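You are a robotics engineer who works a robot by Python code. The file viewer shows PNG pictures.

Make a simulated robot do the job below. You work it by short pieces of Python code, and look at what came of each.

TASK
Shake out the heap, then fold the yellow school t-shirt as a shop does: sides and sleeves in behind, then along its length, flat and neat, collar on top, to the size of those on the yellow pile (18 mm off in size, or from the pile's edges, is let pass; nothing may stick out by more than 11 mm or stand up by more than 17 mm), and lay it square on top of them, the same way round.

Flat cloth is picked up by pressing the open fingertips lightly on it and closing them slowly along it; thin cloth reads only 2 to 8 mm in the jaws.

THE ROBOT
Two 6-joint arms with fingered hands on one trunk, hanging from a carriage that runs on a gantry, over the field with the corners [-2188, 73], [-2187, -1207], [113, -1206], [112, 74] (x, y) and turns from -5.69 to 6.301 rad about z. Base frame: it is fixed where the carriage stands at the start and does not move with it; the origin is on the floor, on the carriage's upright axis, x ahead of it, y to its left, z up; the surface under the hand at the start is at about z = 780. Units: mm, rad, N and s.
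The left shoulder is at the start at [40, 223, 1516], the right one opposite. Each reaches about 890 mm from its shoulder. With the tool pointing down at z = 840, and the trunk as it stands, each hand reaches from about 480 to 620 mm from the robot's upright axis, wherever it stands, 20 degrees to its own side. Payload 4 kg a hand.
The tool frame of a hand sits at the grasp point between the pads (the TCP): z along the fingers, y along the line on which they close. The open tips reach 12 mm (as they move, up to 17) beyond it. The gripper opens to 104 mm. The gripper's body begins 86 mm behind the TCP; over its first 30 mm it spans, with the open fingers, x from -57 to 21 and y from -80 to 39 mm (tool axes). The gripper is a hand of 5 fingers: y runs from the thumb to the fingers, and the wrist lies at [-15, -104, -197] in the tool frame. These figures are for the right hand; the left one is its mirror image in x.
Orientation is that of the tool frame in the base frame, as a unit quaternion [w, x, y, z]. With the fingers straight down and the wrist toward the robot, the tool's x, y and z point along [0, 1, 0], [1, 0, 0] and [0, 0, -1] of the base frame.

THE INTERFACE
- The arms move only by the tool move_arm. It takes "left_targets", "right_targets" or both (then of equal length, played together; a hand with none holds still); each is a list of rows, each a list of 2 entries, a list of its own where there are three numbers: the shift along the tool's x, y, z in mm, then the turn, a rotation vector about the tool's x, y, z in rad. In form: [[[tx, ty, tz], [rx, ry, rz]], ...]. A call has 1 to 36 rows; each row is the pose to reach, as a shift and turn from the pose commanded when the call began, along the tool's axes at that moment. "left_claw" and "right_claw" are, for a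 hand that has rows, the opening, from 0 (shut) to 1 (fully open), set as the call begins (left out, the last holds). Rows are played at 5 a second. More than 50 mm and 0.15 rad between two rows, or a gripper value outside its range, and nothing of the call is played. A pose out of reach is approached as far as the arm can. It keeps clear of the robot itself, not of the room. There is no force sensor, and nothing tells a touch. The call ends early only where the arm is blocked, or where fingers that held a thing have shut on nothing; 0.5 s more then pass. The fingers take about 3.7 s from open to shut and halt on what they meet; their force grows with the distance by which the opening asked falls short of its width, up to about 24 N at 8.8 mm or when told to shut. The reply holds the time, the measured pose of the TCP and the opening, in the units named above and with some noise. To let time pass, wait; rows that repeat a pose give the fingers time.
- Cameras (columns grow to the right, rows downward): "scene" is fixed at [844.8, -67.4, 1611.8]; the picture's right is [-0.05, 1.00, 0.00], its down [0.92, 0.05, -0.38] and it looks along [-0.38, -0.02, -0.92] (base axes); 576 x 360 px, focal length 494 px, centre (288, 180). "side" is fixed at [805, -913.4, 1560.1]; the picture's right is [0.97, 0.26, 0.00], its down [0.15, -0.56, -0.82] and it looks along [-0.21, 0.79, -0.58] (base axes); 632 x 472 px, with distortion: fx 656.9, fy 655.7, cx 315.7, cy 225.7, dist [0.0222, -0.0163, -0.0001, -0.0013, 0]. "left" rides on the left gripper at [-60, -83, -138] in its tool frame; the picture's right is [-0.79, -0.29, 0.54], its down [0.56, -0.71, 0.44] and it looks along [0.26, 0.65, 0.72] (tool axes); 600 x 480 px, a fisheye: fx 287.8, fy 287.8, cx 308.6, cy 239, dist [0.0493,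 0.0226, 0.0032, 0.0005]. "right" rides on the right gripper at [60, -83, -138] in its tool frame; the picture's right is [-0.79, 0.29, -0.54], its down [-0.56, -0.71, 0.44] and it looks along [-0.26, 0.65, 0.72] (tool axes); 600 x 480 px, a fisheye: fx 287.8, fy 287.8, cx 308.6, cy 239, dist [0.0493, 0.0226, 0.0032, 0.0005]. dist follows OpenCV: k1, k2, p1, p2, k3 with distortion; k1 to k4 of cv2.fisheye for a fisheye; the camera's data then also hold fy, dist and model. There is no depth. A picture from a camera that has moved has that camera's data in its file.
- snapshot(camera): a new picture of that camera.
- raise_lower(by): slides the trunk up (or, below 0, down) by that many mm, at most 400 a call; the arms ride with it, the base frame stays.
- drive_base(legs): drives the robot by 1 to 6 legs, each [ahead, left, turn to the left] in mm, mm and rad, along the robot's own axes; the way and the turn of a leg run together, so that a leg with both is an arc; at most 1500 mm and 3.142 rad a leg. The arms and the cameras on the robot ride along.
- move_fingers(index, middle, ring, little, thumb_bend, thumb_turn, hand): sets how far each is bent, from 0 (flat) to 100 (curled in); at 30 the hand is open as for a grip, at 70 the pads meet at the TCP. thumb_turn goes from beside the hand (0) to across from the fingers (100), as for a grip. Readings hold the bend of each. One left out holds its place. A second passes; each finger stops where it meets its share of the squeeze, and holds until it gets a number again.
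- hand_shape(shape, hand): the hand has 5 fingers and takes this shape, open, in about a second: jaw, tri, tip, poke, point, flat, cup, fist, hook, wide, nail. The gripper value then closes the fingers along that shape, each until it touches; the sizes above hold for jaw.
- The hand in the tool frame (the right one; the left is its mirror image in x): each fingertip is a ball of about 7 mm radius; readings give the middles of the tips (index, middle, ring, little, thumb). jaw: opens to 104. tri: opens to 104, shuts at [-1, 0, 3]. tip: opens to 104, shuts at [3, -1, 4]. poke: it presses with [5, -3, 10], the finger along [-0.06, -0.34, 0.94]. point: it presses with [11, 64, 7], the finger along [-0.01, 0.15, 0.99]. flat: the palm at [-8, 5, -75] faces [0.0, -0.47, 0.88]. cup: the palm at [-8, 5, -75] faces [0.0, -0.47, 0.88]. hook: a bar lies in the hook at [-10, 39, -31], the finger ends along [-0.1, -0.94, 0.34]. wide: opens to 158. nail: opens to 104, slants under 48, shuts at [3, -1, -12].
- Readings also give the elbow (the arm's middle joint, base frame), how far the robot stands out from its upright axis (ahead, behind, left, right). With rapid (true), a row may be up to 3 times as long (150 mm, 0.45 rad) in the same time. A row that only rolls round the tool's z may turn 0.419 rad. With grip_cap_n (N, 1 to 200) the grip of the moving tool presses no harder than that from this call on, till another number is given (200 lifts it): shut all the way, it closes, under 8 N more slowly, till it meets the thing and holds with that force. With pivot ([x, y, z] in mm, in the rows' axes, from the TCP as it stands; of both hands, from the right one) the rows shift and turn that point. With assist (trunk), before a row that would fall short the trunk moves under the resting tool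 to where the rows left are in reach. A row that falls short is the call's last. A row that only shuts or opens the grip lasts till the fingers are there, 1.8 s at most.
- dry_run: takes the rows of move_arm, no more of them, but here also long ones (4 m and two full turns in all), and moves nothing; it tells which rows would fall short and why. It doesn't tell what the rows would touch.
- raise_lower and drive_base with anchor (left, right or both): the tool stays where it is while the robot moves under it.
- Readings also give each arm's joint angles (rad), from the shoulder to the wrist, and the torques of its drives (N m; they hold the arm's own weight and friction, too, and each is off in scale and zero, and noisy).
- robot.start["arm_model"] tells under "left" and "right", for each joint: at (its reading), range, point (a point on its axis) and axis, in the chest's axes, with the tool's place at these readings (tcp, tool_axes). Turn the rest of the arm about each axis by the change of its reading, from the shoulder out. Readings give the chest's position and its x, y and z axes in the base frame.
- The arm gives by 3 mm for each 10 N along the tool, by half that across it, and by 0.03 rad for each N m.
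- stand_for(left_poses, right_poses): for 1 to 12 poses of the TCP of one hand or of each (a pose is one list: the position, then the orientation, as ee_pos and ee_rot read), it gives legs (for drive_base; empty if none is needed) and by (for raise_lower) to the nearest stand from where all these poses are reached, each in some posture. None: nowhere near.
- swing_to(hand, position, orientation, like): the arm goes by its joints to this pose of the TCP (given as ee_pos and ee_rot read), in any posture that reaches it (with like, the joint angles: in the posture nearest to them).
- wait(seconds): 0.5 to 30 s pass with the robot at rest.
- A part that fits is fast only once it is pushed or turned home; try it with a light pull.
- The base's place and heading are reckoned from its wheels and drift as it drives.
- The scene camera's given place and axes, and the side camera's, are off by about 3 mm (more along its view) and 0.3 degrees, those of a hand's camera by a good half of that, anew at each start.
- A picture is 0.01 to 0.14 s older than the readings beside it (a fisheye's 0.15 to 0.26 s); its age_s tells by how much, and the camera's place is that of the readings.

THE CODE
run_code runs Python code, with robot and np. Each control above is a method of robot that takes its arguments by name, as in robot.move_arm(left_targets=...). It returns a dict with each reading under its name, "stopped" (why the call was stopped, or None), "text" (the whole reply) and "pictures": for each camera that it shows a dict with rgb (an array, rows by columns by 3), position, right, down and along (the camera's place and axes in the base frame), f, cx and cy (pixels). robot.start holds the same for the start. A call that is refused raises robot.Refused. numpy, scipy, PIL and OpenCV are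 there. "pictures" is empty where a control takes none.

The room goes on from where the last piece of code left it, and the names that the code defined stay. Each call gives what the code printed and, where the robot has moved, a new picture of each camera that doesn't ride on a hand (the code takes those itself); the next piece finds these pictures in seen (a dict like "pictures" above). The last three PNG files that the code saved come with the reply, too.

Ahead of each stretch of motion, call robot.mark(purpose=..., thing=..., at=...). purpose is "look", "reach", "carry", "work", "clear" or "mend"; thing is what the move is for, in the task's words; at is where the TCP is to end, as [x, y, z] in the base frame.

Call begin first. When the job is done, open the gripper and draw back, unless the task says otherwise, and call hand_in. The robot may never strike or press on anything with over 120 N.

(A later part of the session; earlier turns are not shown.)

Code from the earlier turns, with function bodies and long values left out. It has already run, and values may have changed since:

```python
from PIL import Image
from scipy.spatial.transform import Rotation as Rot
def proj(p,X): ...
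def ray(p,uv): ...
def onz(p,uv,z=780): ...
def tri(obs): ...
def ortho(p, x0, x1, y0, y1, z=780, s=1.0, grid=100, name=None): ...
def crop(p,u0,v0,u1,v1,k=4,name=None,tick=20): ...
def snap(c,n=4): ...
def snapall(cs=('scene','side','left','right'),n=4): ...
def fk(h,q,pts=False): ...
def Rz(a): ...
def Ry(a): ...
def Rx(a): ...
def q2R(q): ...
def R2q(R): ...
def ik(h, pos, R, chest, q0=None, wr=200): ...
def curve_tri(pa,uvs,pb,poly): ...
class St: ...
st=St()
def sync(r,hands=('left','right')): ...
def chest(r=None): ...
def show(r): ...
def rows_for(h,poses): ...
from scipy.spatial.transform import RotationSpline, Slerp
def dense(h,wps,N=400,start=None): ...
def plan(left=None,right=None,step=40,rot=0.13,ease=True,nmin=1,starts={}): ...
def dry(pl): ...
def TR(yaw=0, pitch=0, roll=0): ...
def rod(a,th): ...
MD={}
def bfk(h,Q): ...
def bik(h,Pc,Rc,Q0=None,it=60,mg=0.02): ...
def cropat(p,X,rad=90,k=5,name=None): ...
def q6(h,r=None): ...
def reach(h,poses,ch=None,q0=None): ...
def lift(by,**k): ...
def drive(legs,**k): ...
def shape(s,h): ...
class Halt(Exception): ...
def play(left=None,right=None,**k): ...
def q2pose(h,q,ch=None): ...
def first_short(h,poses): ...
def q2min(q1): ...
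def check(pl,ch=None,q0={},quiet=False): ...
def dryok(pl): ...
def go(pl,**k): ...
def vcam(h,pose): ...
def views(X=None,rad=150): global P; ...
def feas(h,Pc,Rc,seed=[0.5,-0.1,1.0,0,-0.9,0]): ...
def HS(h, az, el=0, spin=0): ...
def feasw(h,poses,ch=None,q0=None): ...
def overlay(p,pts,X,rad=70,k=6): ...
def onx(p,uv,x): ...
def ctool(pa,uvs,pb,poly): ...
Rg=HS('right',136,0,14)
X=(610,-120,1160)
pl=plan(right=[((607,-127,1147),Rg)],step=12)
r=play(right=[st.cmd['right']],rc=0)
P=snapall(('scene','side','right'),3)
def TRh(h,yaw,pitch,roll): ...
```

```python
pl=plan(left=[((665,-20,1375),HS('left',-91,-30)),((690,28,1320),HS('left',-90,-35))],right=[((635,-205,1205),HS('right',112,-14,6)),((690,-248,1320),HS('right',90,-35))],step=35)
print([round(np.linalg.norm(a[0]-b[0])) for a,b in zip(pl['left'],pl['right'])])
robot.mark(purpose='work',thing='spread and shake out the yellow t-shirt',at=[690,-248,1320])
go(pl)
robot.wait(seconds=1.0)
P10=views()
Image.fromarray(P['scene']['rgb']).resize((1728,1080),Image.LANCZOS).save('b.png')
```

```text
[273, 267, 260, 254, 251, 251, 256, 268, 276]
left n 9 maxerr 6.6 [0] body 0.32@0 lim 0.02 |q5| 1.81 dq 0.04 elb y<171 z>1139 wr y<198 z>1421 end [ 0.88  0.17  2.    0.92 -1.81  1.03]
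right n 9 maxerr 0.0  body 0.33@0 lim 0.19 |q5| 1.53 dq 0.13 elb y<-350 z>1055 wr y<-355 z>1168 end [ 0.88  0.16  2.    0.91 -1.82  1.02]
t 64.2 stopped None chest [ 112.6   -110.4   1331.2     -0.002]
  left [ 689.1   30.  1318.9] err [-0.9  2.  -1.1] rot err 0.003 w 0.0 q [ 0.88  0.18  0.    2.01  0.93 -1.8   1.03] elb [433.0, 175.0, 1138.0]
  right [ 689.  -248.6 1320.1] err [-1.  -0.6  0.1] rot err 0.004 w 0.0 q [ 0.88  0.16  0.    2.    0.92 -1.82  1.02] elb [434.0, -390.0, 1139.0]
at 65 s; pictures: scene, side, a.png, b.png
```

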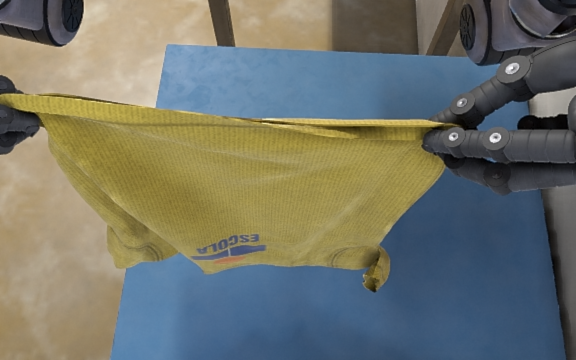

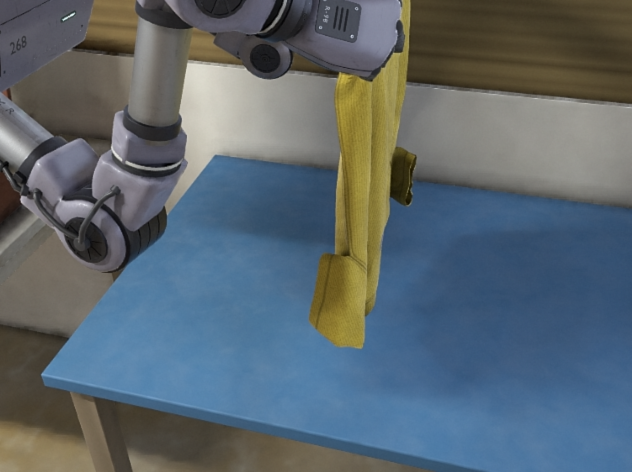

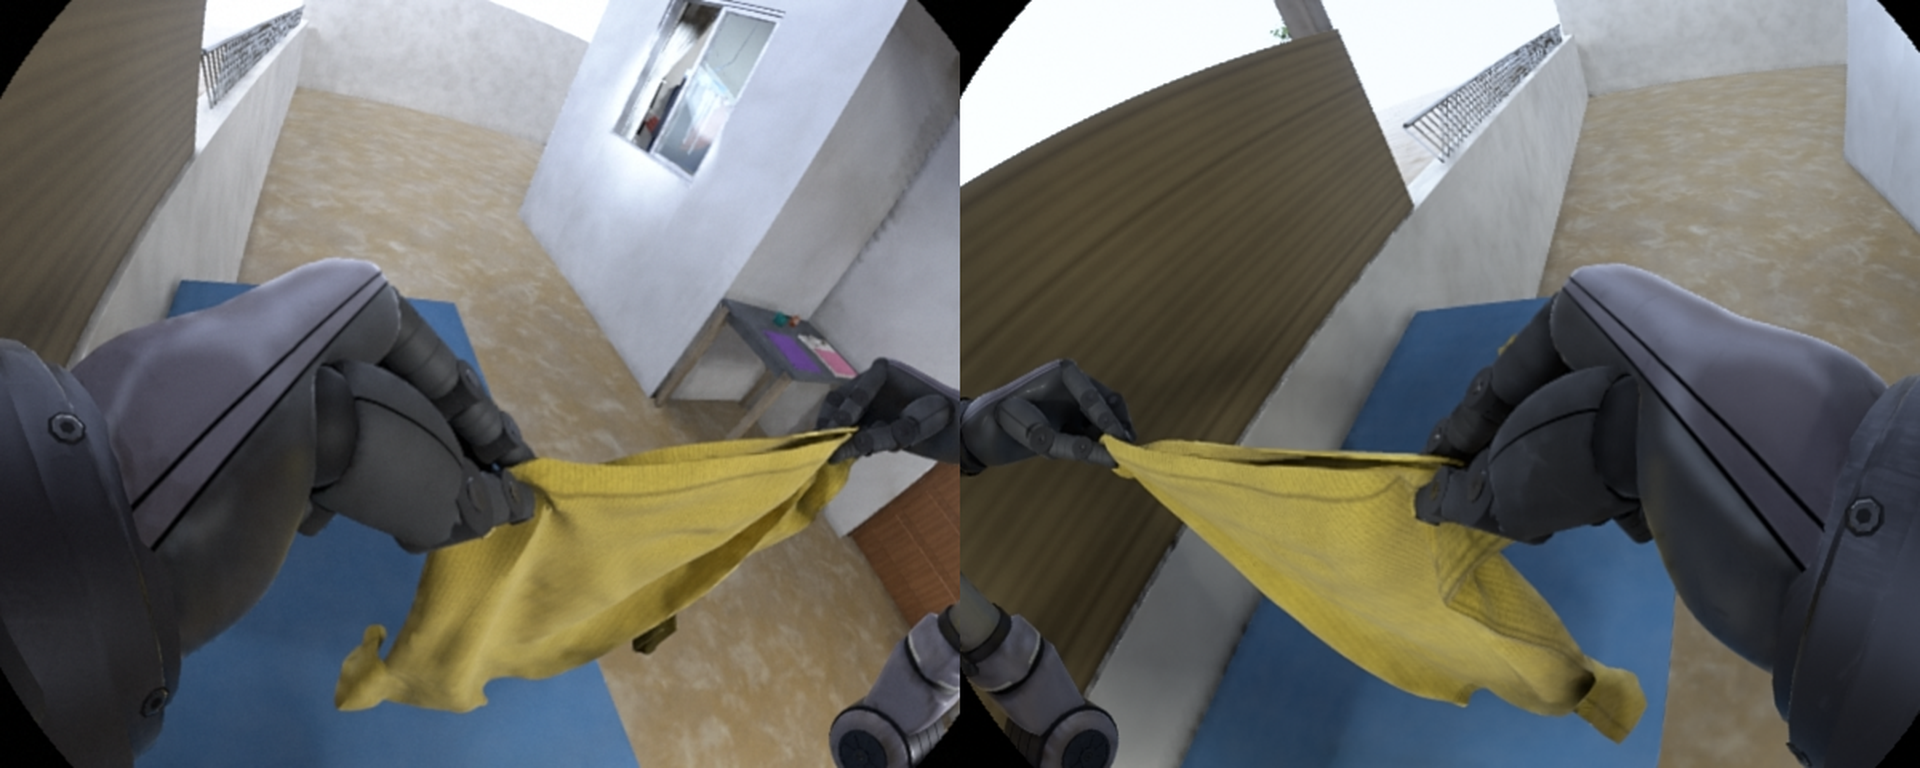

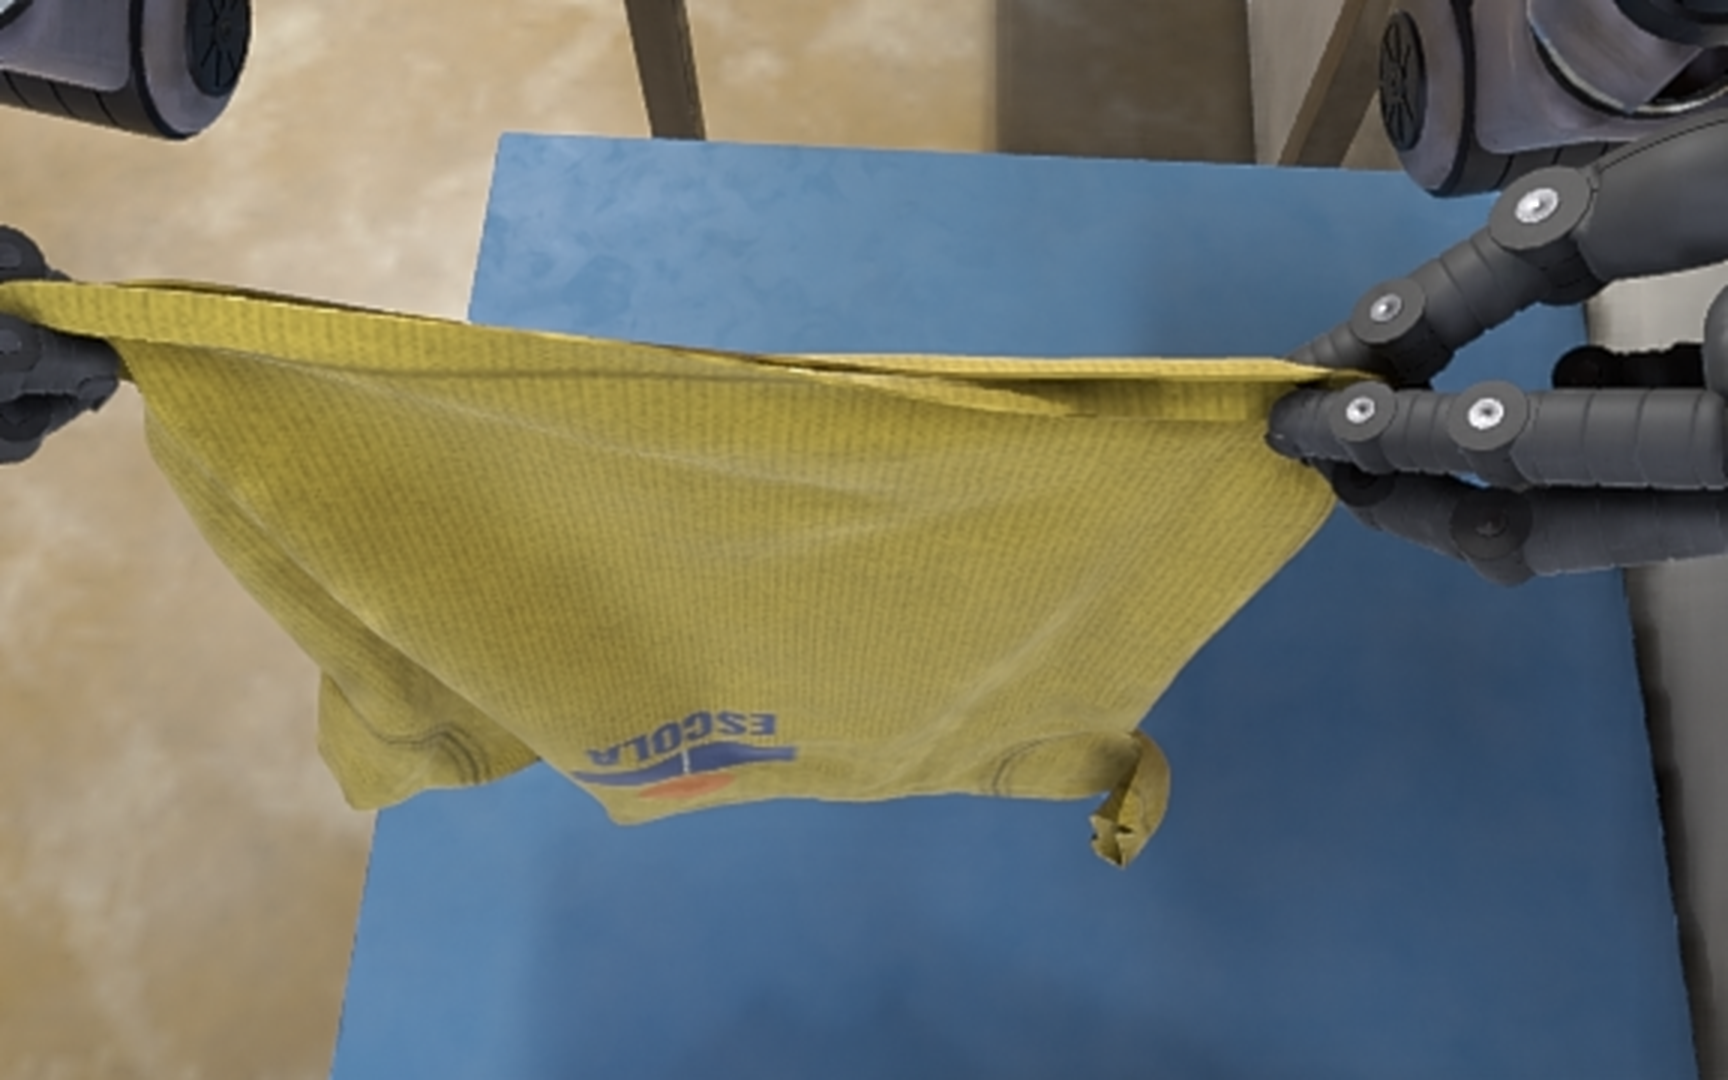

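```python
L0,R0=st.cmd['left'],st.cmd['right']
seq=[(45,0,35),(-40,0,-35),(45,0,35),(-40,0,-35),(45,0,35),(-25,0,-25),(0,0,0),(0,0,0)]
pl=dict(left=[(L0[0]+np.array(d)+[0,2,0],L0[1]) for d in seq],right=[(R0[0]+np.array(d)+[0,-2,0],R0[1]) for d in seq])
robot.mark(purpose='work',thing='shake out the yellow t-shirt',at=[690,-250,1320])
go(pl,rapid=True)
robot.wait(seconds=1.5)
P11=views()
Image.fromarray(P['scene']['rgb']).resize((1728,1080),Image.LANCZOS).save('b.png')
```

```text
left n 8 maxerr 0.0  body 0.54@0 lim 0.20 |q5| 1.78 dq 0.41 elb y<192 z>1100 wr y<200 z>1386 end [ 0.88  0.18  2.    0.93 -1.81  1.03]
right n 8 maxerr 0.0  body 0.53@2 lim 0.20 |q5| 1.79 dq 0.41 elb y<-378 z>1101 wr y<-420 z>1386 end [ 0.88  0.17  2.    0.92 -1.81  1.02]
t 67.8 stopped None chest [ 112.6   -110.4   1331.2     -0.002]
  left [ 689.    31.1 1319.5] err [-1.   1.1 -0.5] rot err 0.003 w 0.0 q [ 0.88  0.19  0.    2.01  0.94 -1.8   1.03] elb [433.0, 176.0, 1138.0]
  right [ 689.  -250.3 1320.5] err [-1.  -0.3  0.5] rot err 0.003 w 0.0 q [ 0.88  0.17  0.    2.    0.92 -1.81  1.02] elb [433.0, -393.0, 1139.0]
at 69 s; pictures: scene, side, a.png, b.png
```

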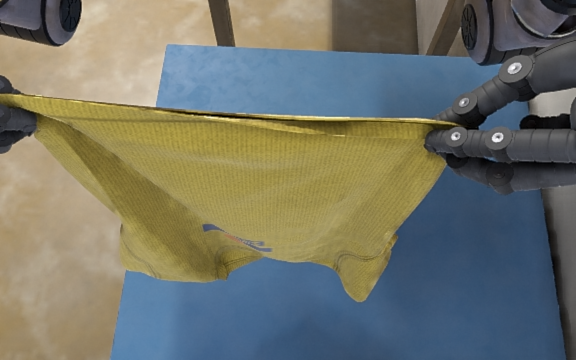

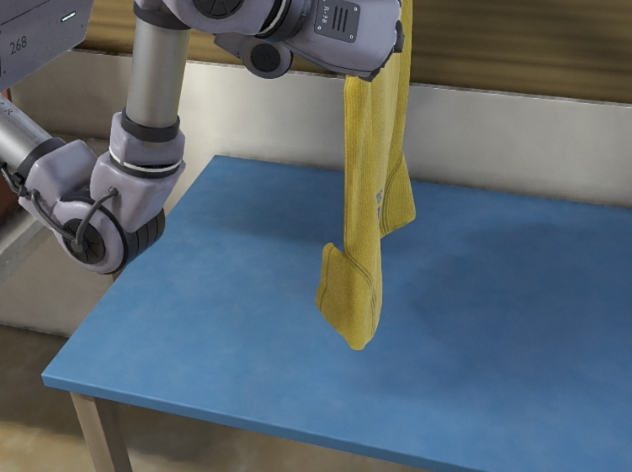

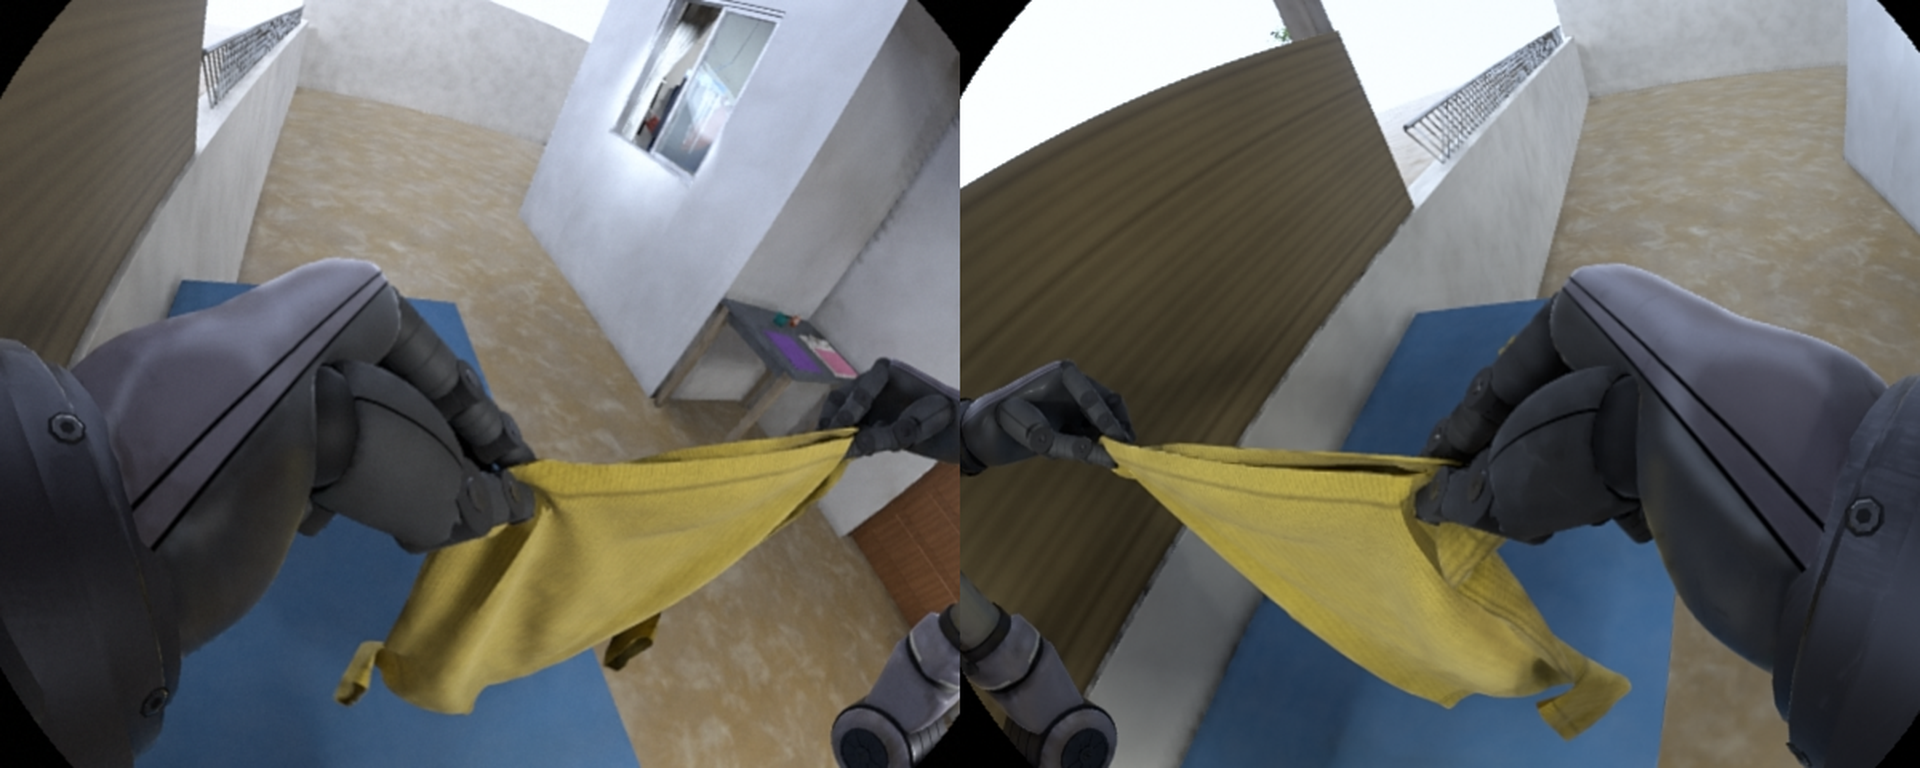

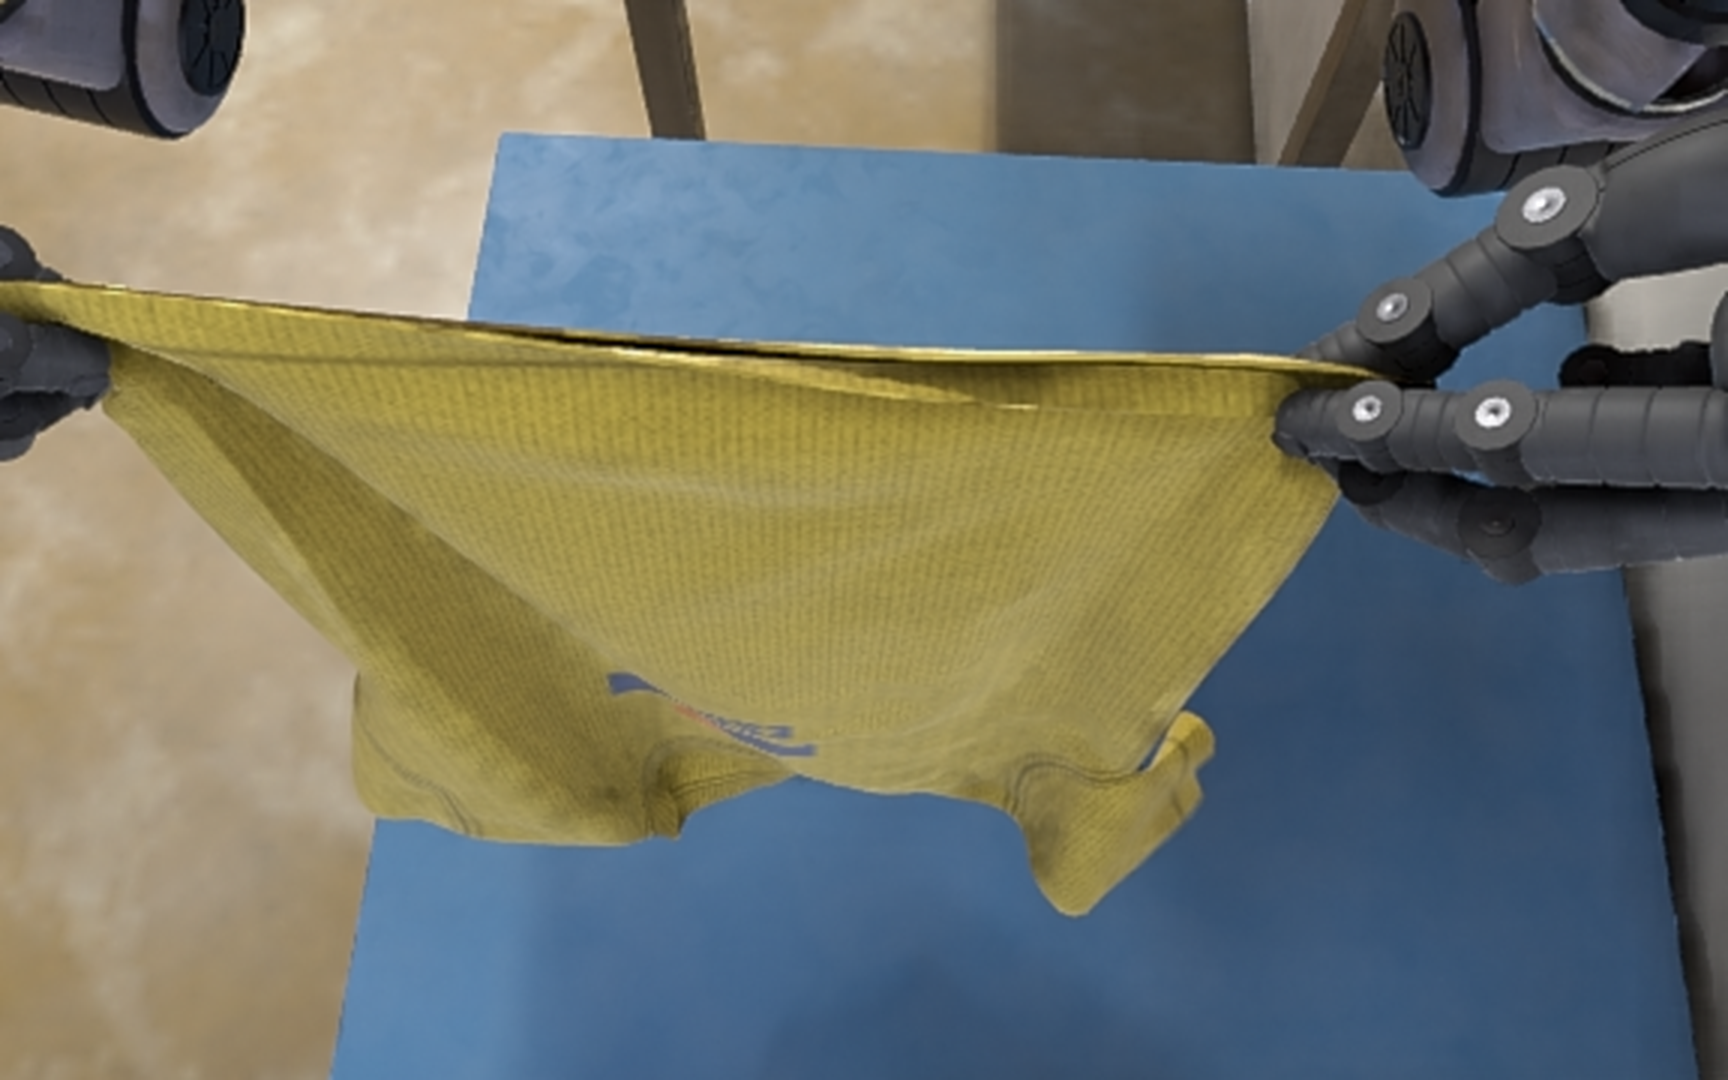

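```python
def moved(ch_from,ch_to,pose):
    C0,C1=Rz(ch_from[3]),Rz(ch_to[3]); return (C1@C0.T@(pose[0]-np.array(ch_from[:3]))+np.array(ch_to[:3]),C1@C0.T@pose[1])
def arcleg(x,y,th):
    c=chest(); d=th-c[3]; v=Rz(c[3]).T@np.array([x-c[0],y-c[1],0.])
    if abs(d)>1e-3: v=Rz(-d/2)@v*(d/2)/np.sin(d/2)
    return [float(v[0]),float(v[1]),float(d)]
def laypl(ch,starts,y,z,yl=62,rl=42,yr=78,rr=22):
    def mid(h,p,t,Rend):
        return (p,Slerp([0,1],Rot.from_matrix(np.array([starts[h][1],Rend])))(t).as_matrix())
    RL,RR=TRh('left',yl,0,rl),TRh('right',yr,0,rr)
    return plan(left=[mid('left',(330,y-10,1245),0.2,RL),mid('left',(330,y,1030),0.65,RL),((330,y,z),RL)],right=[mid('right',(604,y-35,1245),0.2,RR),mid('right',(609,y,1030),0.65,RR),((610,y,z),RR)],starts=starts,step=42)
for th,Dy in [(57,480),(57,460),(60,490)]:
    ch=(108,-430-Dy,1331.2,np.radians(th))
    s0={h:moved(chest(),ch,st.cmd[h]) for h in st.cmd}
    pl=laypl(ch,s0,-430,818)
    print(th,Dy,s0['left'][0].round(),s0['right'][0].round(),[round(np.linalg.norm(a[0]-b[0])) for a,b in zip(pl['left'],pl['right'])])
    check(pl,ch)
    ok,Q,_=feasw('right',[((610,-430,795),pl['right'][-1][1])],ch,st.qend['right']);print(ok,Q)
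print(arcleg(108,-900,np.radians(57)))
```

```text
57 480 [ 304. -349. 1320.] [ 539. -501. 1320.] [274, 270, 272, 276, 277, 277, 278, 279, 279, 279, 280, 280, 280, 280, 280]
left n 15 maxerr 3.7 [2] body -0.05@8 lim 0.02 |q5| 0.94 dq 0.16 elb y<-498 z>995 wr y<-364 z>954 end [ 0.07 -0.18  1.59  0.47 -0.94  0.15]
right n 15 maxerr 0.0  body 0.37@12 lim 0.21 |q5| 0.88 dq 0.28 elb y<-754 z>1093 wr y<-550 z>995 end [ 0.93  0.01  0.36  0.71 -0.88 -0.6 ]
[False] [[ 0.961  0.014  0.235  0.755 -0.802 -0.665]]
57 460 [ 304. -329. 1320.] [ 539. -481. 1320.] [275, 270, 271, 275, 277, 277, 278, 278, 279, 279, 279, 280, 280, 280, 280]
left n 15 maxerr 17.4 [2, 3] body -0.13@7 lim 0.02 |q5| 0.94 dq 0.17 elb y<-478 z>996 wr y<-345 z>954 end [ 0.02 -0.21  1.64  0.43 -0.94  0.14]
right n 15 maxerr 0.0  body 0.36@12 lim 0.21 |q5| 1.01 dq 0.18 elb y<-769 z>1078 wr y<-550 z>995 end [ 0.75  0.03  0.7   0.66 -1.01 -0.48]
[ True] [[ 0.843  0.031  0.45   0.731 -0.895 -0.609]]
60 490 [ 274. -349. 1320.] [ 517. -489. 1320.] [276, 271, 272, 275, 277, 277, 278, 278, 279, 279, 279, 280, 280, 280, 280]
left n 15 maxerr 1.0  body -0.10@8 lim 0.02 |q5| 0.95 dq 0.18 elb y<-512 z>1001 wr y<-373 z>954 end [ 0.13 -0.21  1.51  0.47 -0.95  0.1 ]
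right n 15 maxerr 0.0  body 0.41@12 lim 0.22 |q5| 0.92 dq 0.22 elb y<-765 z>1091 wr y<-550 z>995 end [ 0.85  0.05  0.51  0.7  -0.92 -0.52]
[False] [[ 1.034  0.057  0.081  0.834 -0.737 -0.744]]
[-396.35444990485996, -721.5818177985817, 0.9967376713504396]
at 69 s; pictures: none, as the robot has not moved
```

```python
import itertools
def margins(h,Pc,Rc,seed):
    Q,e,ps=bik(h,Pc,Rc,seed,it=50); m=MD[h]
    mg=np.minimum.reduce([(Q[:,1]-q2min(Q[:,0]))*3,np.minimum(Q-m['lo'],m['hi']-Q)[:,[0,2,3,4,5]].min(1),Q[:,2]-0.35,np.abs(Q[:,4])-0.2])
    return np.where(e<2,mg,-1),Q,ps
def marg_w(h,poses,ch,seed=[0.5,-0.1,1.2,0.5,-1.0,0]):
    C=Rz(ch[3]); Pc=np.array([C.T@(np.array(p,float)-ch[:3]) for p,R in poses]);Rc=np.array([C.T@R for p,R in poses])
    return margins(h,Pc,Rc,seed)
res=[]
for th,Dy in itertools.product((44,48,52,56),(400,430,460)):
    ch=(110,-Dy,1331.2,np.radians(th))
    oL=list(itertools.product((35,45,55,65),(30,40,48)));oR=list(itertools.product((60,70,80,90),(10,20,30)))
    mL=np.min([marg_w('left',[((325,0,z),TRh('left',y,0,r)) for y,r in oL],ch)[0] for z in (797,900)],0)
    mR=np.min([marg_w('right',[((605,0,z),TRh('right',y,0,r)) for y,r in oR],ch)[0] for z in (797,900)],0)
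    print(th,Dy,'L',[a for a,m in zip(oL,mL) if m>0.1][-4:],'R',[a for a,m in zip(oR,mR) if m>0.1][-4:])
```

```text
44 400 L [(45, 48), (55, 40), (55, 48), (65, 48)] R [(70, 20), (70, 30), (80, 10), (90, 10)]
44 430 L [(55, 40), (55, 48), (65, 40), (65, 48)] R [(60, 30)]
44 460 L [(55, 40), (55, 48), (65, 40), (65, 48)] R []
48 400 L [(35, 48), (45, 40), (45, 48), (55, 48)] R [(70, 30), (80, 10), (80, 20), (90, 10)]
48 430 L [(45, 48), (55, 40), (55, 48), (65, 48)] R [(60, 30), (70, 10), (70, 20), (80, 10)]
48 460 L [(55, 40), (55, 48), (65, 40), (65, 48)] R [(60, 20)]
52 400 L [(35, 40), (35, 48), (45, 48)] R [(80, 20), (80, 30), (90, 10), (90, 20)]
52 430 L [(35, 48), (45, 40), (45, 48), (55, 48)] R [(70, 30), (80, 10), (80, 20), (90, 10)]
52 460 L [(45, 48), (55, 40), (55, 48), (65, 48)] R [(60, 30), (70, 10), (70, 20), (80, 10)]
56 400 L [(35, 48)] R [(80, 20), (80, 30), (90, 10), (90, 20)]
56 430 L [(35, 40), (35, 48), (45, 48)] R [(80, 20), (80, 30), (90, 10), (90, 20)]
56 460 L [(35, 48), (45, 40), (45, 48), (55, 48)] R [(70, 30), (80, 10), (80, 20), (90, 10)]
at 69 s; pictures: none, as the robot has not moved
```

```python
def laypl(starts,y,z,yl=56,rl=46,yr=75,rr=15,xl=324,xr=604):
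    def mid(h,p,t,Rend):
        return (p,Slerp([0,1],Rot.from_matrix(np.array([starts[h][1],Rend])))(t).as_matrix())
    RL,RR=TRh('left',yl,0,rl),TRh('right',yr,0,rr)
    return plan(left=[mid('left',(xl,y-5,1250),0.05,RL),mid('left',(xl,y,1030),0.4,RL),((xl,y,z),RL)],right=[mid('right',(xr-4,y-40,1250),0.15,RR),mid('right',(xr-1,y,1030),0.65,RR),((xr,y,z),RR)],starts=starts,step=42)
ch=(108,-850,1331.2,np.radians(46))
s0={h:moved(chest(),ch,st.cmd[h]) for h in st.cmd}
pl=laypl(s0,-432,820)
print(s0['left'][0].round(),s0['right'][0].round(),[round(np.linalg.norm(a[0]-b[0])) for a,b in zip(pl['left'],pl['right'])])
if check(pl,ch):
    robot.mark(purpose='carry',thing='yellow t-shirt to the long edge of the table',at=s0['left'][0].tolist())
    r=drive([arcleg(108,-850,np.radians(46))]); print(r['robot x, y, heading'],r['stands out'])
```

```text
[ 407. -337. 1320.] [ 609. -531. 1320.] [274, 268, 270, 277, 278, 277, 278, 278, 278, 279, 279, 279, 280, 280, 280, 280]
left n 16 maxerr 14.4 [3, 4, 5] body 0.17@15 lim 0.02 |q5| 0.88 dq 0.16 elb y<-424 z>986 wr y<-309 z>946 end [-0.18 -0.02  1.84  0.63 -0.88  0.23]
right n 16 maxerr 0.0  body 0.12@12 lim 0.17 |q5| 1.01 dq 0.16 elb y<-761 z>1076 wr y<-550 z>1007 end [ 0.69 -0.18  0.81  0.38 -1.01 -0.46]
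at 69 s; pictures: none, as the robot has not moved
```

```python
def laypl(starts,y,z,yl=56,rl=46,yr=75,rr=15,xl=324,xr=604):
    def mid(h,p,t,Rend):
        return (p,Slerp([0,1],Rot.from_matrix(np.array([starts[h][1],Rend])))(t).as_matrix())
    RL,RR=TRh('left',yl,0,rl),TRh('right',yr,0,rr)
    return plan(left=[mid('left',(365,y+70,1060),0.4,RL),((xl,y,z),RL)],right=[mid('right',(611,y-60,1060),0.55,RR),((xr,y,z),RR)],starts=starts,step=42)
ch=(108,-930,1331.2,np.radians(46))
s0={h:moved(chest(),ch,st.cmd[h]) for h in st.cmd}
pl=laypl(s0,-512,820)
print(s0['left'][0].round(),s0['right'][0].round(),[round(np.linalg.norm(a[0]-b[0])) for a,b in zip(pl['left'],pl['right'])])
if check(pl,ch):
    robot.mark(purpose='carry',thing='yellow t-shirt to the long edge of the table',at=s0['left'][0].tolist())
    r=drive([arcleg(108,-930,np.radians(46))]); print(r['robot x, y, heading'],r['stands out'])
```

```text
[ 407. -417. 1320.] [ 609. -611. 1320.] [281, 282, 282, 281, 280, 279, 278, 278, 276, 275, 275, 276, 278, 280]
left n 14 maxerr 0.0  body 0.17@13 lim 0.22 |q5| 0.88 dq 0.11 elb y<-508 z>986 wr y<-376 z>946 end [-0.18 -0.02  1.84  0.63 -0.88  0.23]
right n 14 maxerr 0.0  body 0.13@11 lim 0.20 |q5| 1.01 dq 0.19 elb y<-843 z>1057 wr y<-630 z>1007 end [ 0.69 -0.18  0.81  0.38 -1.01 -0.46]
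t 74.1 stopped None chest [ 112.2   -938.4   1331.2      0.803]
  left [ 409.6 -425.  1319.2] err [0. 0. 0.] rot err 0.000 w 0.0 q [ 0.88  0.19  0.    2.01  0.94 -1.8   1.03] elb [127.0, -509.0, 1138.0]
  right [ 612.2 -620.1 1320. ] err [0. 0. 0.] rot err 0.000 w 0.0 q [ 0.88  0.17  0.    2.    0.92 -1.81  1.02] elb [538.0, -903.0, 1139.0]
[111.5, -940.3, 0.804] [620.0, 90.0, 370.0, 360.0]
at 74 s; pictures: scene, side
```

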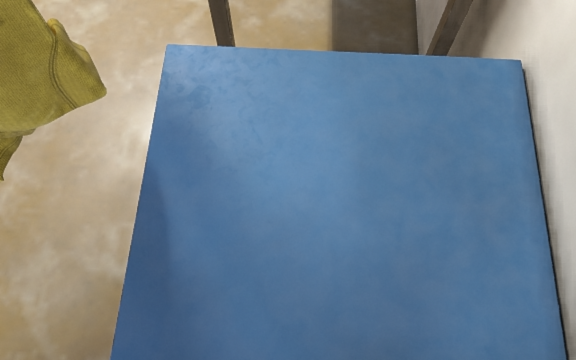

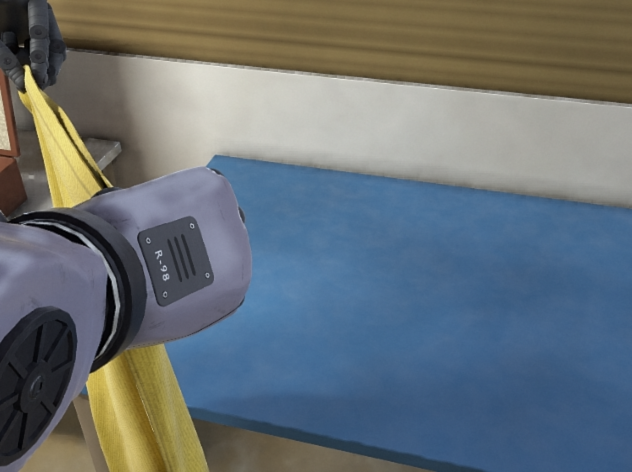

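```python
pl=laypl(dict(st.cmd),-520,820,xl=327,xr=607)
robot.mark(purpose='carry',thing='yellow t-shirt, lowered beside the table edge',at=[327,-520,820])
go(pl)
def joints(h,r=None):
    ch=chest(r);T,A,ps,axs=bfk(h,q6(h,r)[None]); return ps[0]@Rz(ch[3]).T+np.array(ch[:3])
print(joints('left').round(0),joints('right').round(0))
P12=views()
```

```text
left n 14 maxerr 0.0  body 0.17@13 lim 0.23 |q5| 0.88 dq 0.11 elb y<-515 z>986 wr y<-384 z>946 end [-0.18 -0.02  1.84  0.63 -0.88  0.24]
right n 14 maxerr 0.0  body 0.13@11 lim 0.20 |q5| 1.01 dq 0.20 elb y<-851 z>1056 wr y<-638 z>1007 end [ 0.68 -0.18  0.81  0.37 -1.01 -0.46]
t 78.0 stopped None chest [ 112.3   -938.5   1331.2      0.803]
  left [ 327.3 -519.6  820.7] err [0.3 0.4 0.7] rot err 0.004 w 0.0 q [-0.18 -0.02  0.    1.84  0.63 -0.88  0.24] elb [-38.0, -781.0, 987.0]
  right [ 606.5 -520.1  820.1] err [-0.5 -0.1  0.1] rot err 0.005 w 0.0 q [ 0.68 -0.18  0.    0.82  0.37 -1.01 -0.45] elb [420.0, -851.0, 1087.0]
[[  30. -804. 1331.]
 [ -20. -755. 1331.]
 [ -39. -782.  987.]
 [  32. -709.  966.]
 [ 143. -521.  947.]
 [ 187. -511.  916.]] [[  250. -1015.  1331.]
 [  301. -1065.  1331.]
 [  420.  -851.  1087.]
 [  475.  -771.  1051.]
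 [  643.  -638.  1007.]
 [  640.  -603.   965.]]
at 78 s; pictures: scene, side, a.png
```

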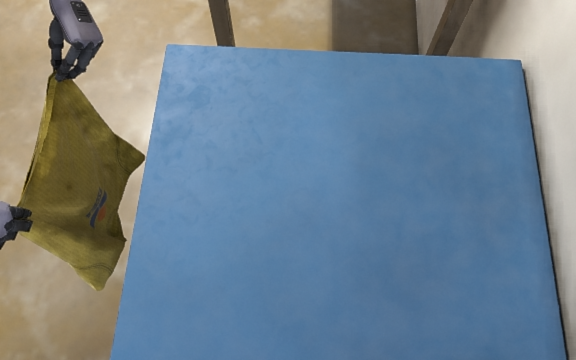

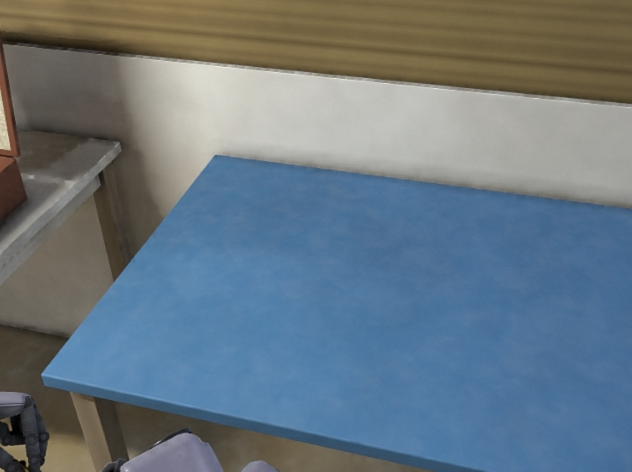

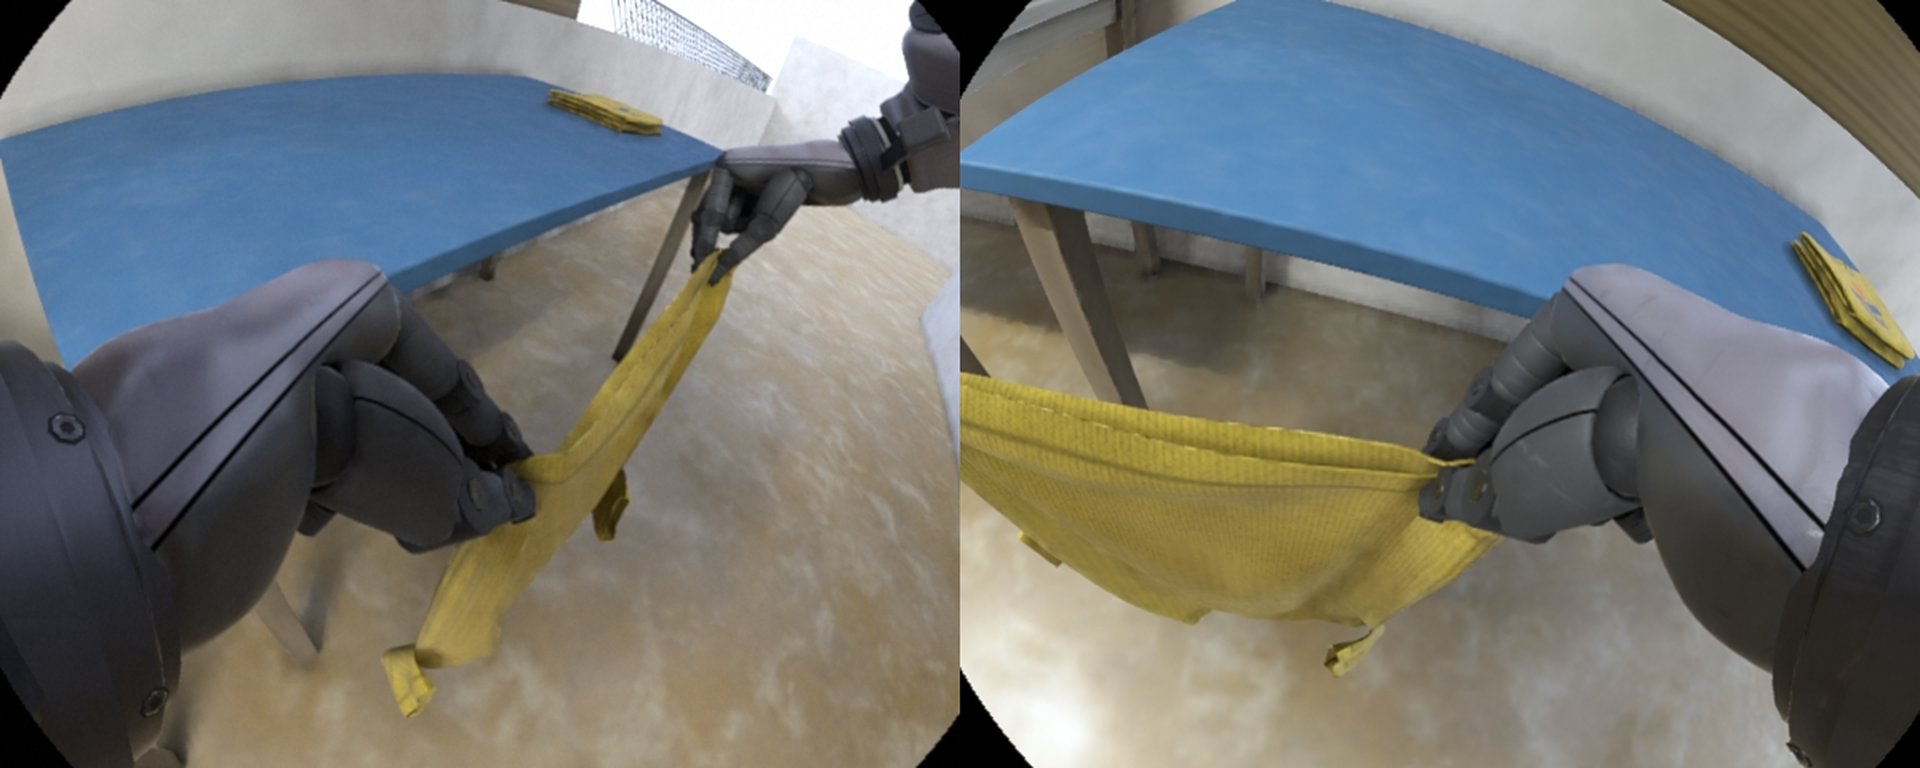

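```python
robot.mark(purpose='work',thing='draw the yellow t-shirt flat onto the table, face down',at=[323,195,820])
r=drive([arcleg(108,-938.5+715,chest()[3])]); print(r['robot x, y, heading'])
P13=views()
a=ortho(P['scene'],200,800,-360,380,s=1.5);b=ortho(P['side'],200,800,-360,380,s=1.5)
Image.fromarray(np.hstack([a,b])).save('b.png')
```

```text
t 82.3 stopped None chest [ 109.2   -224.2   1331.2      0.805]
  left [323.7 195.2 820.5] err [0. 0. 0.] rot err 0.000 w 0.0 q [-0.18 -0.02  0.    1.84  0.63 -0.88  0.24] elb [-42.0, -67.0, 987.0]
  right [602.9 195.1 820.4] err [0. 0. 0.] rot err 0.000 w 0.0 q [ 0.68 -0.18  0.    0.82  0.37 -1.01 -0.45] elb [417.0, -137.0, 1087.0]
[109.4, -222.9, 0.805]
at 82 s; pictures: scene, side, a.png, b.png
```

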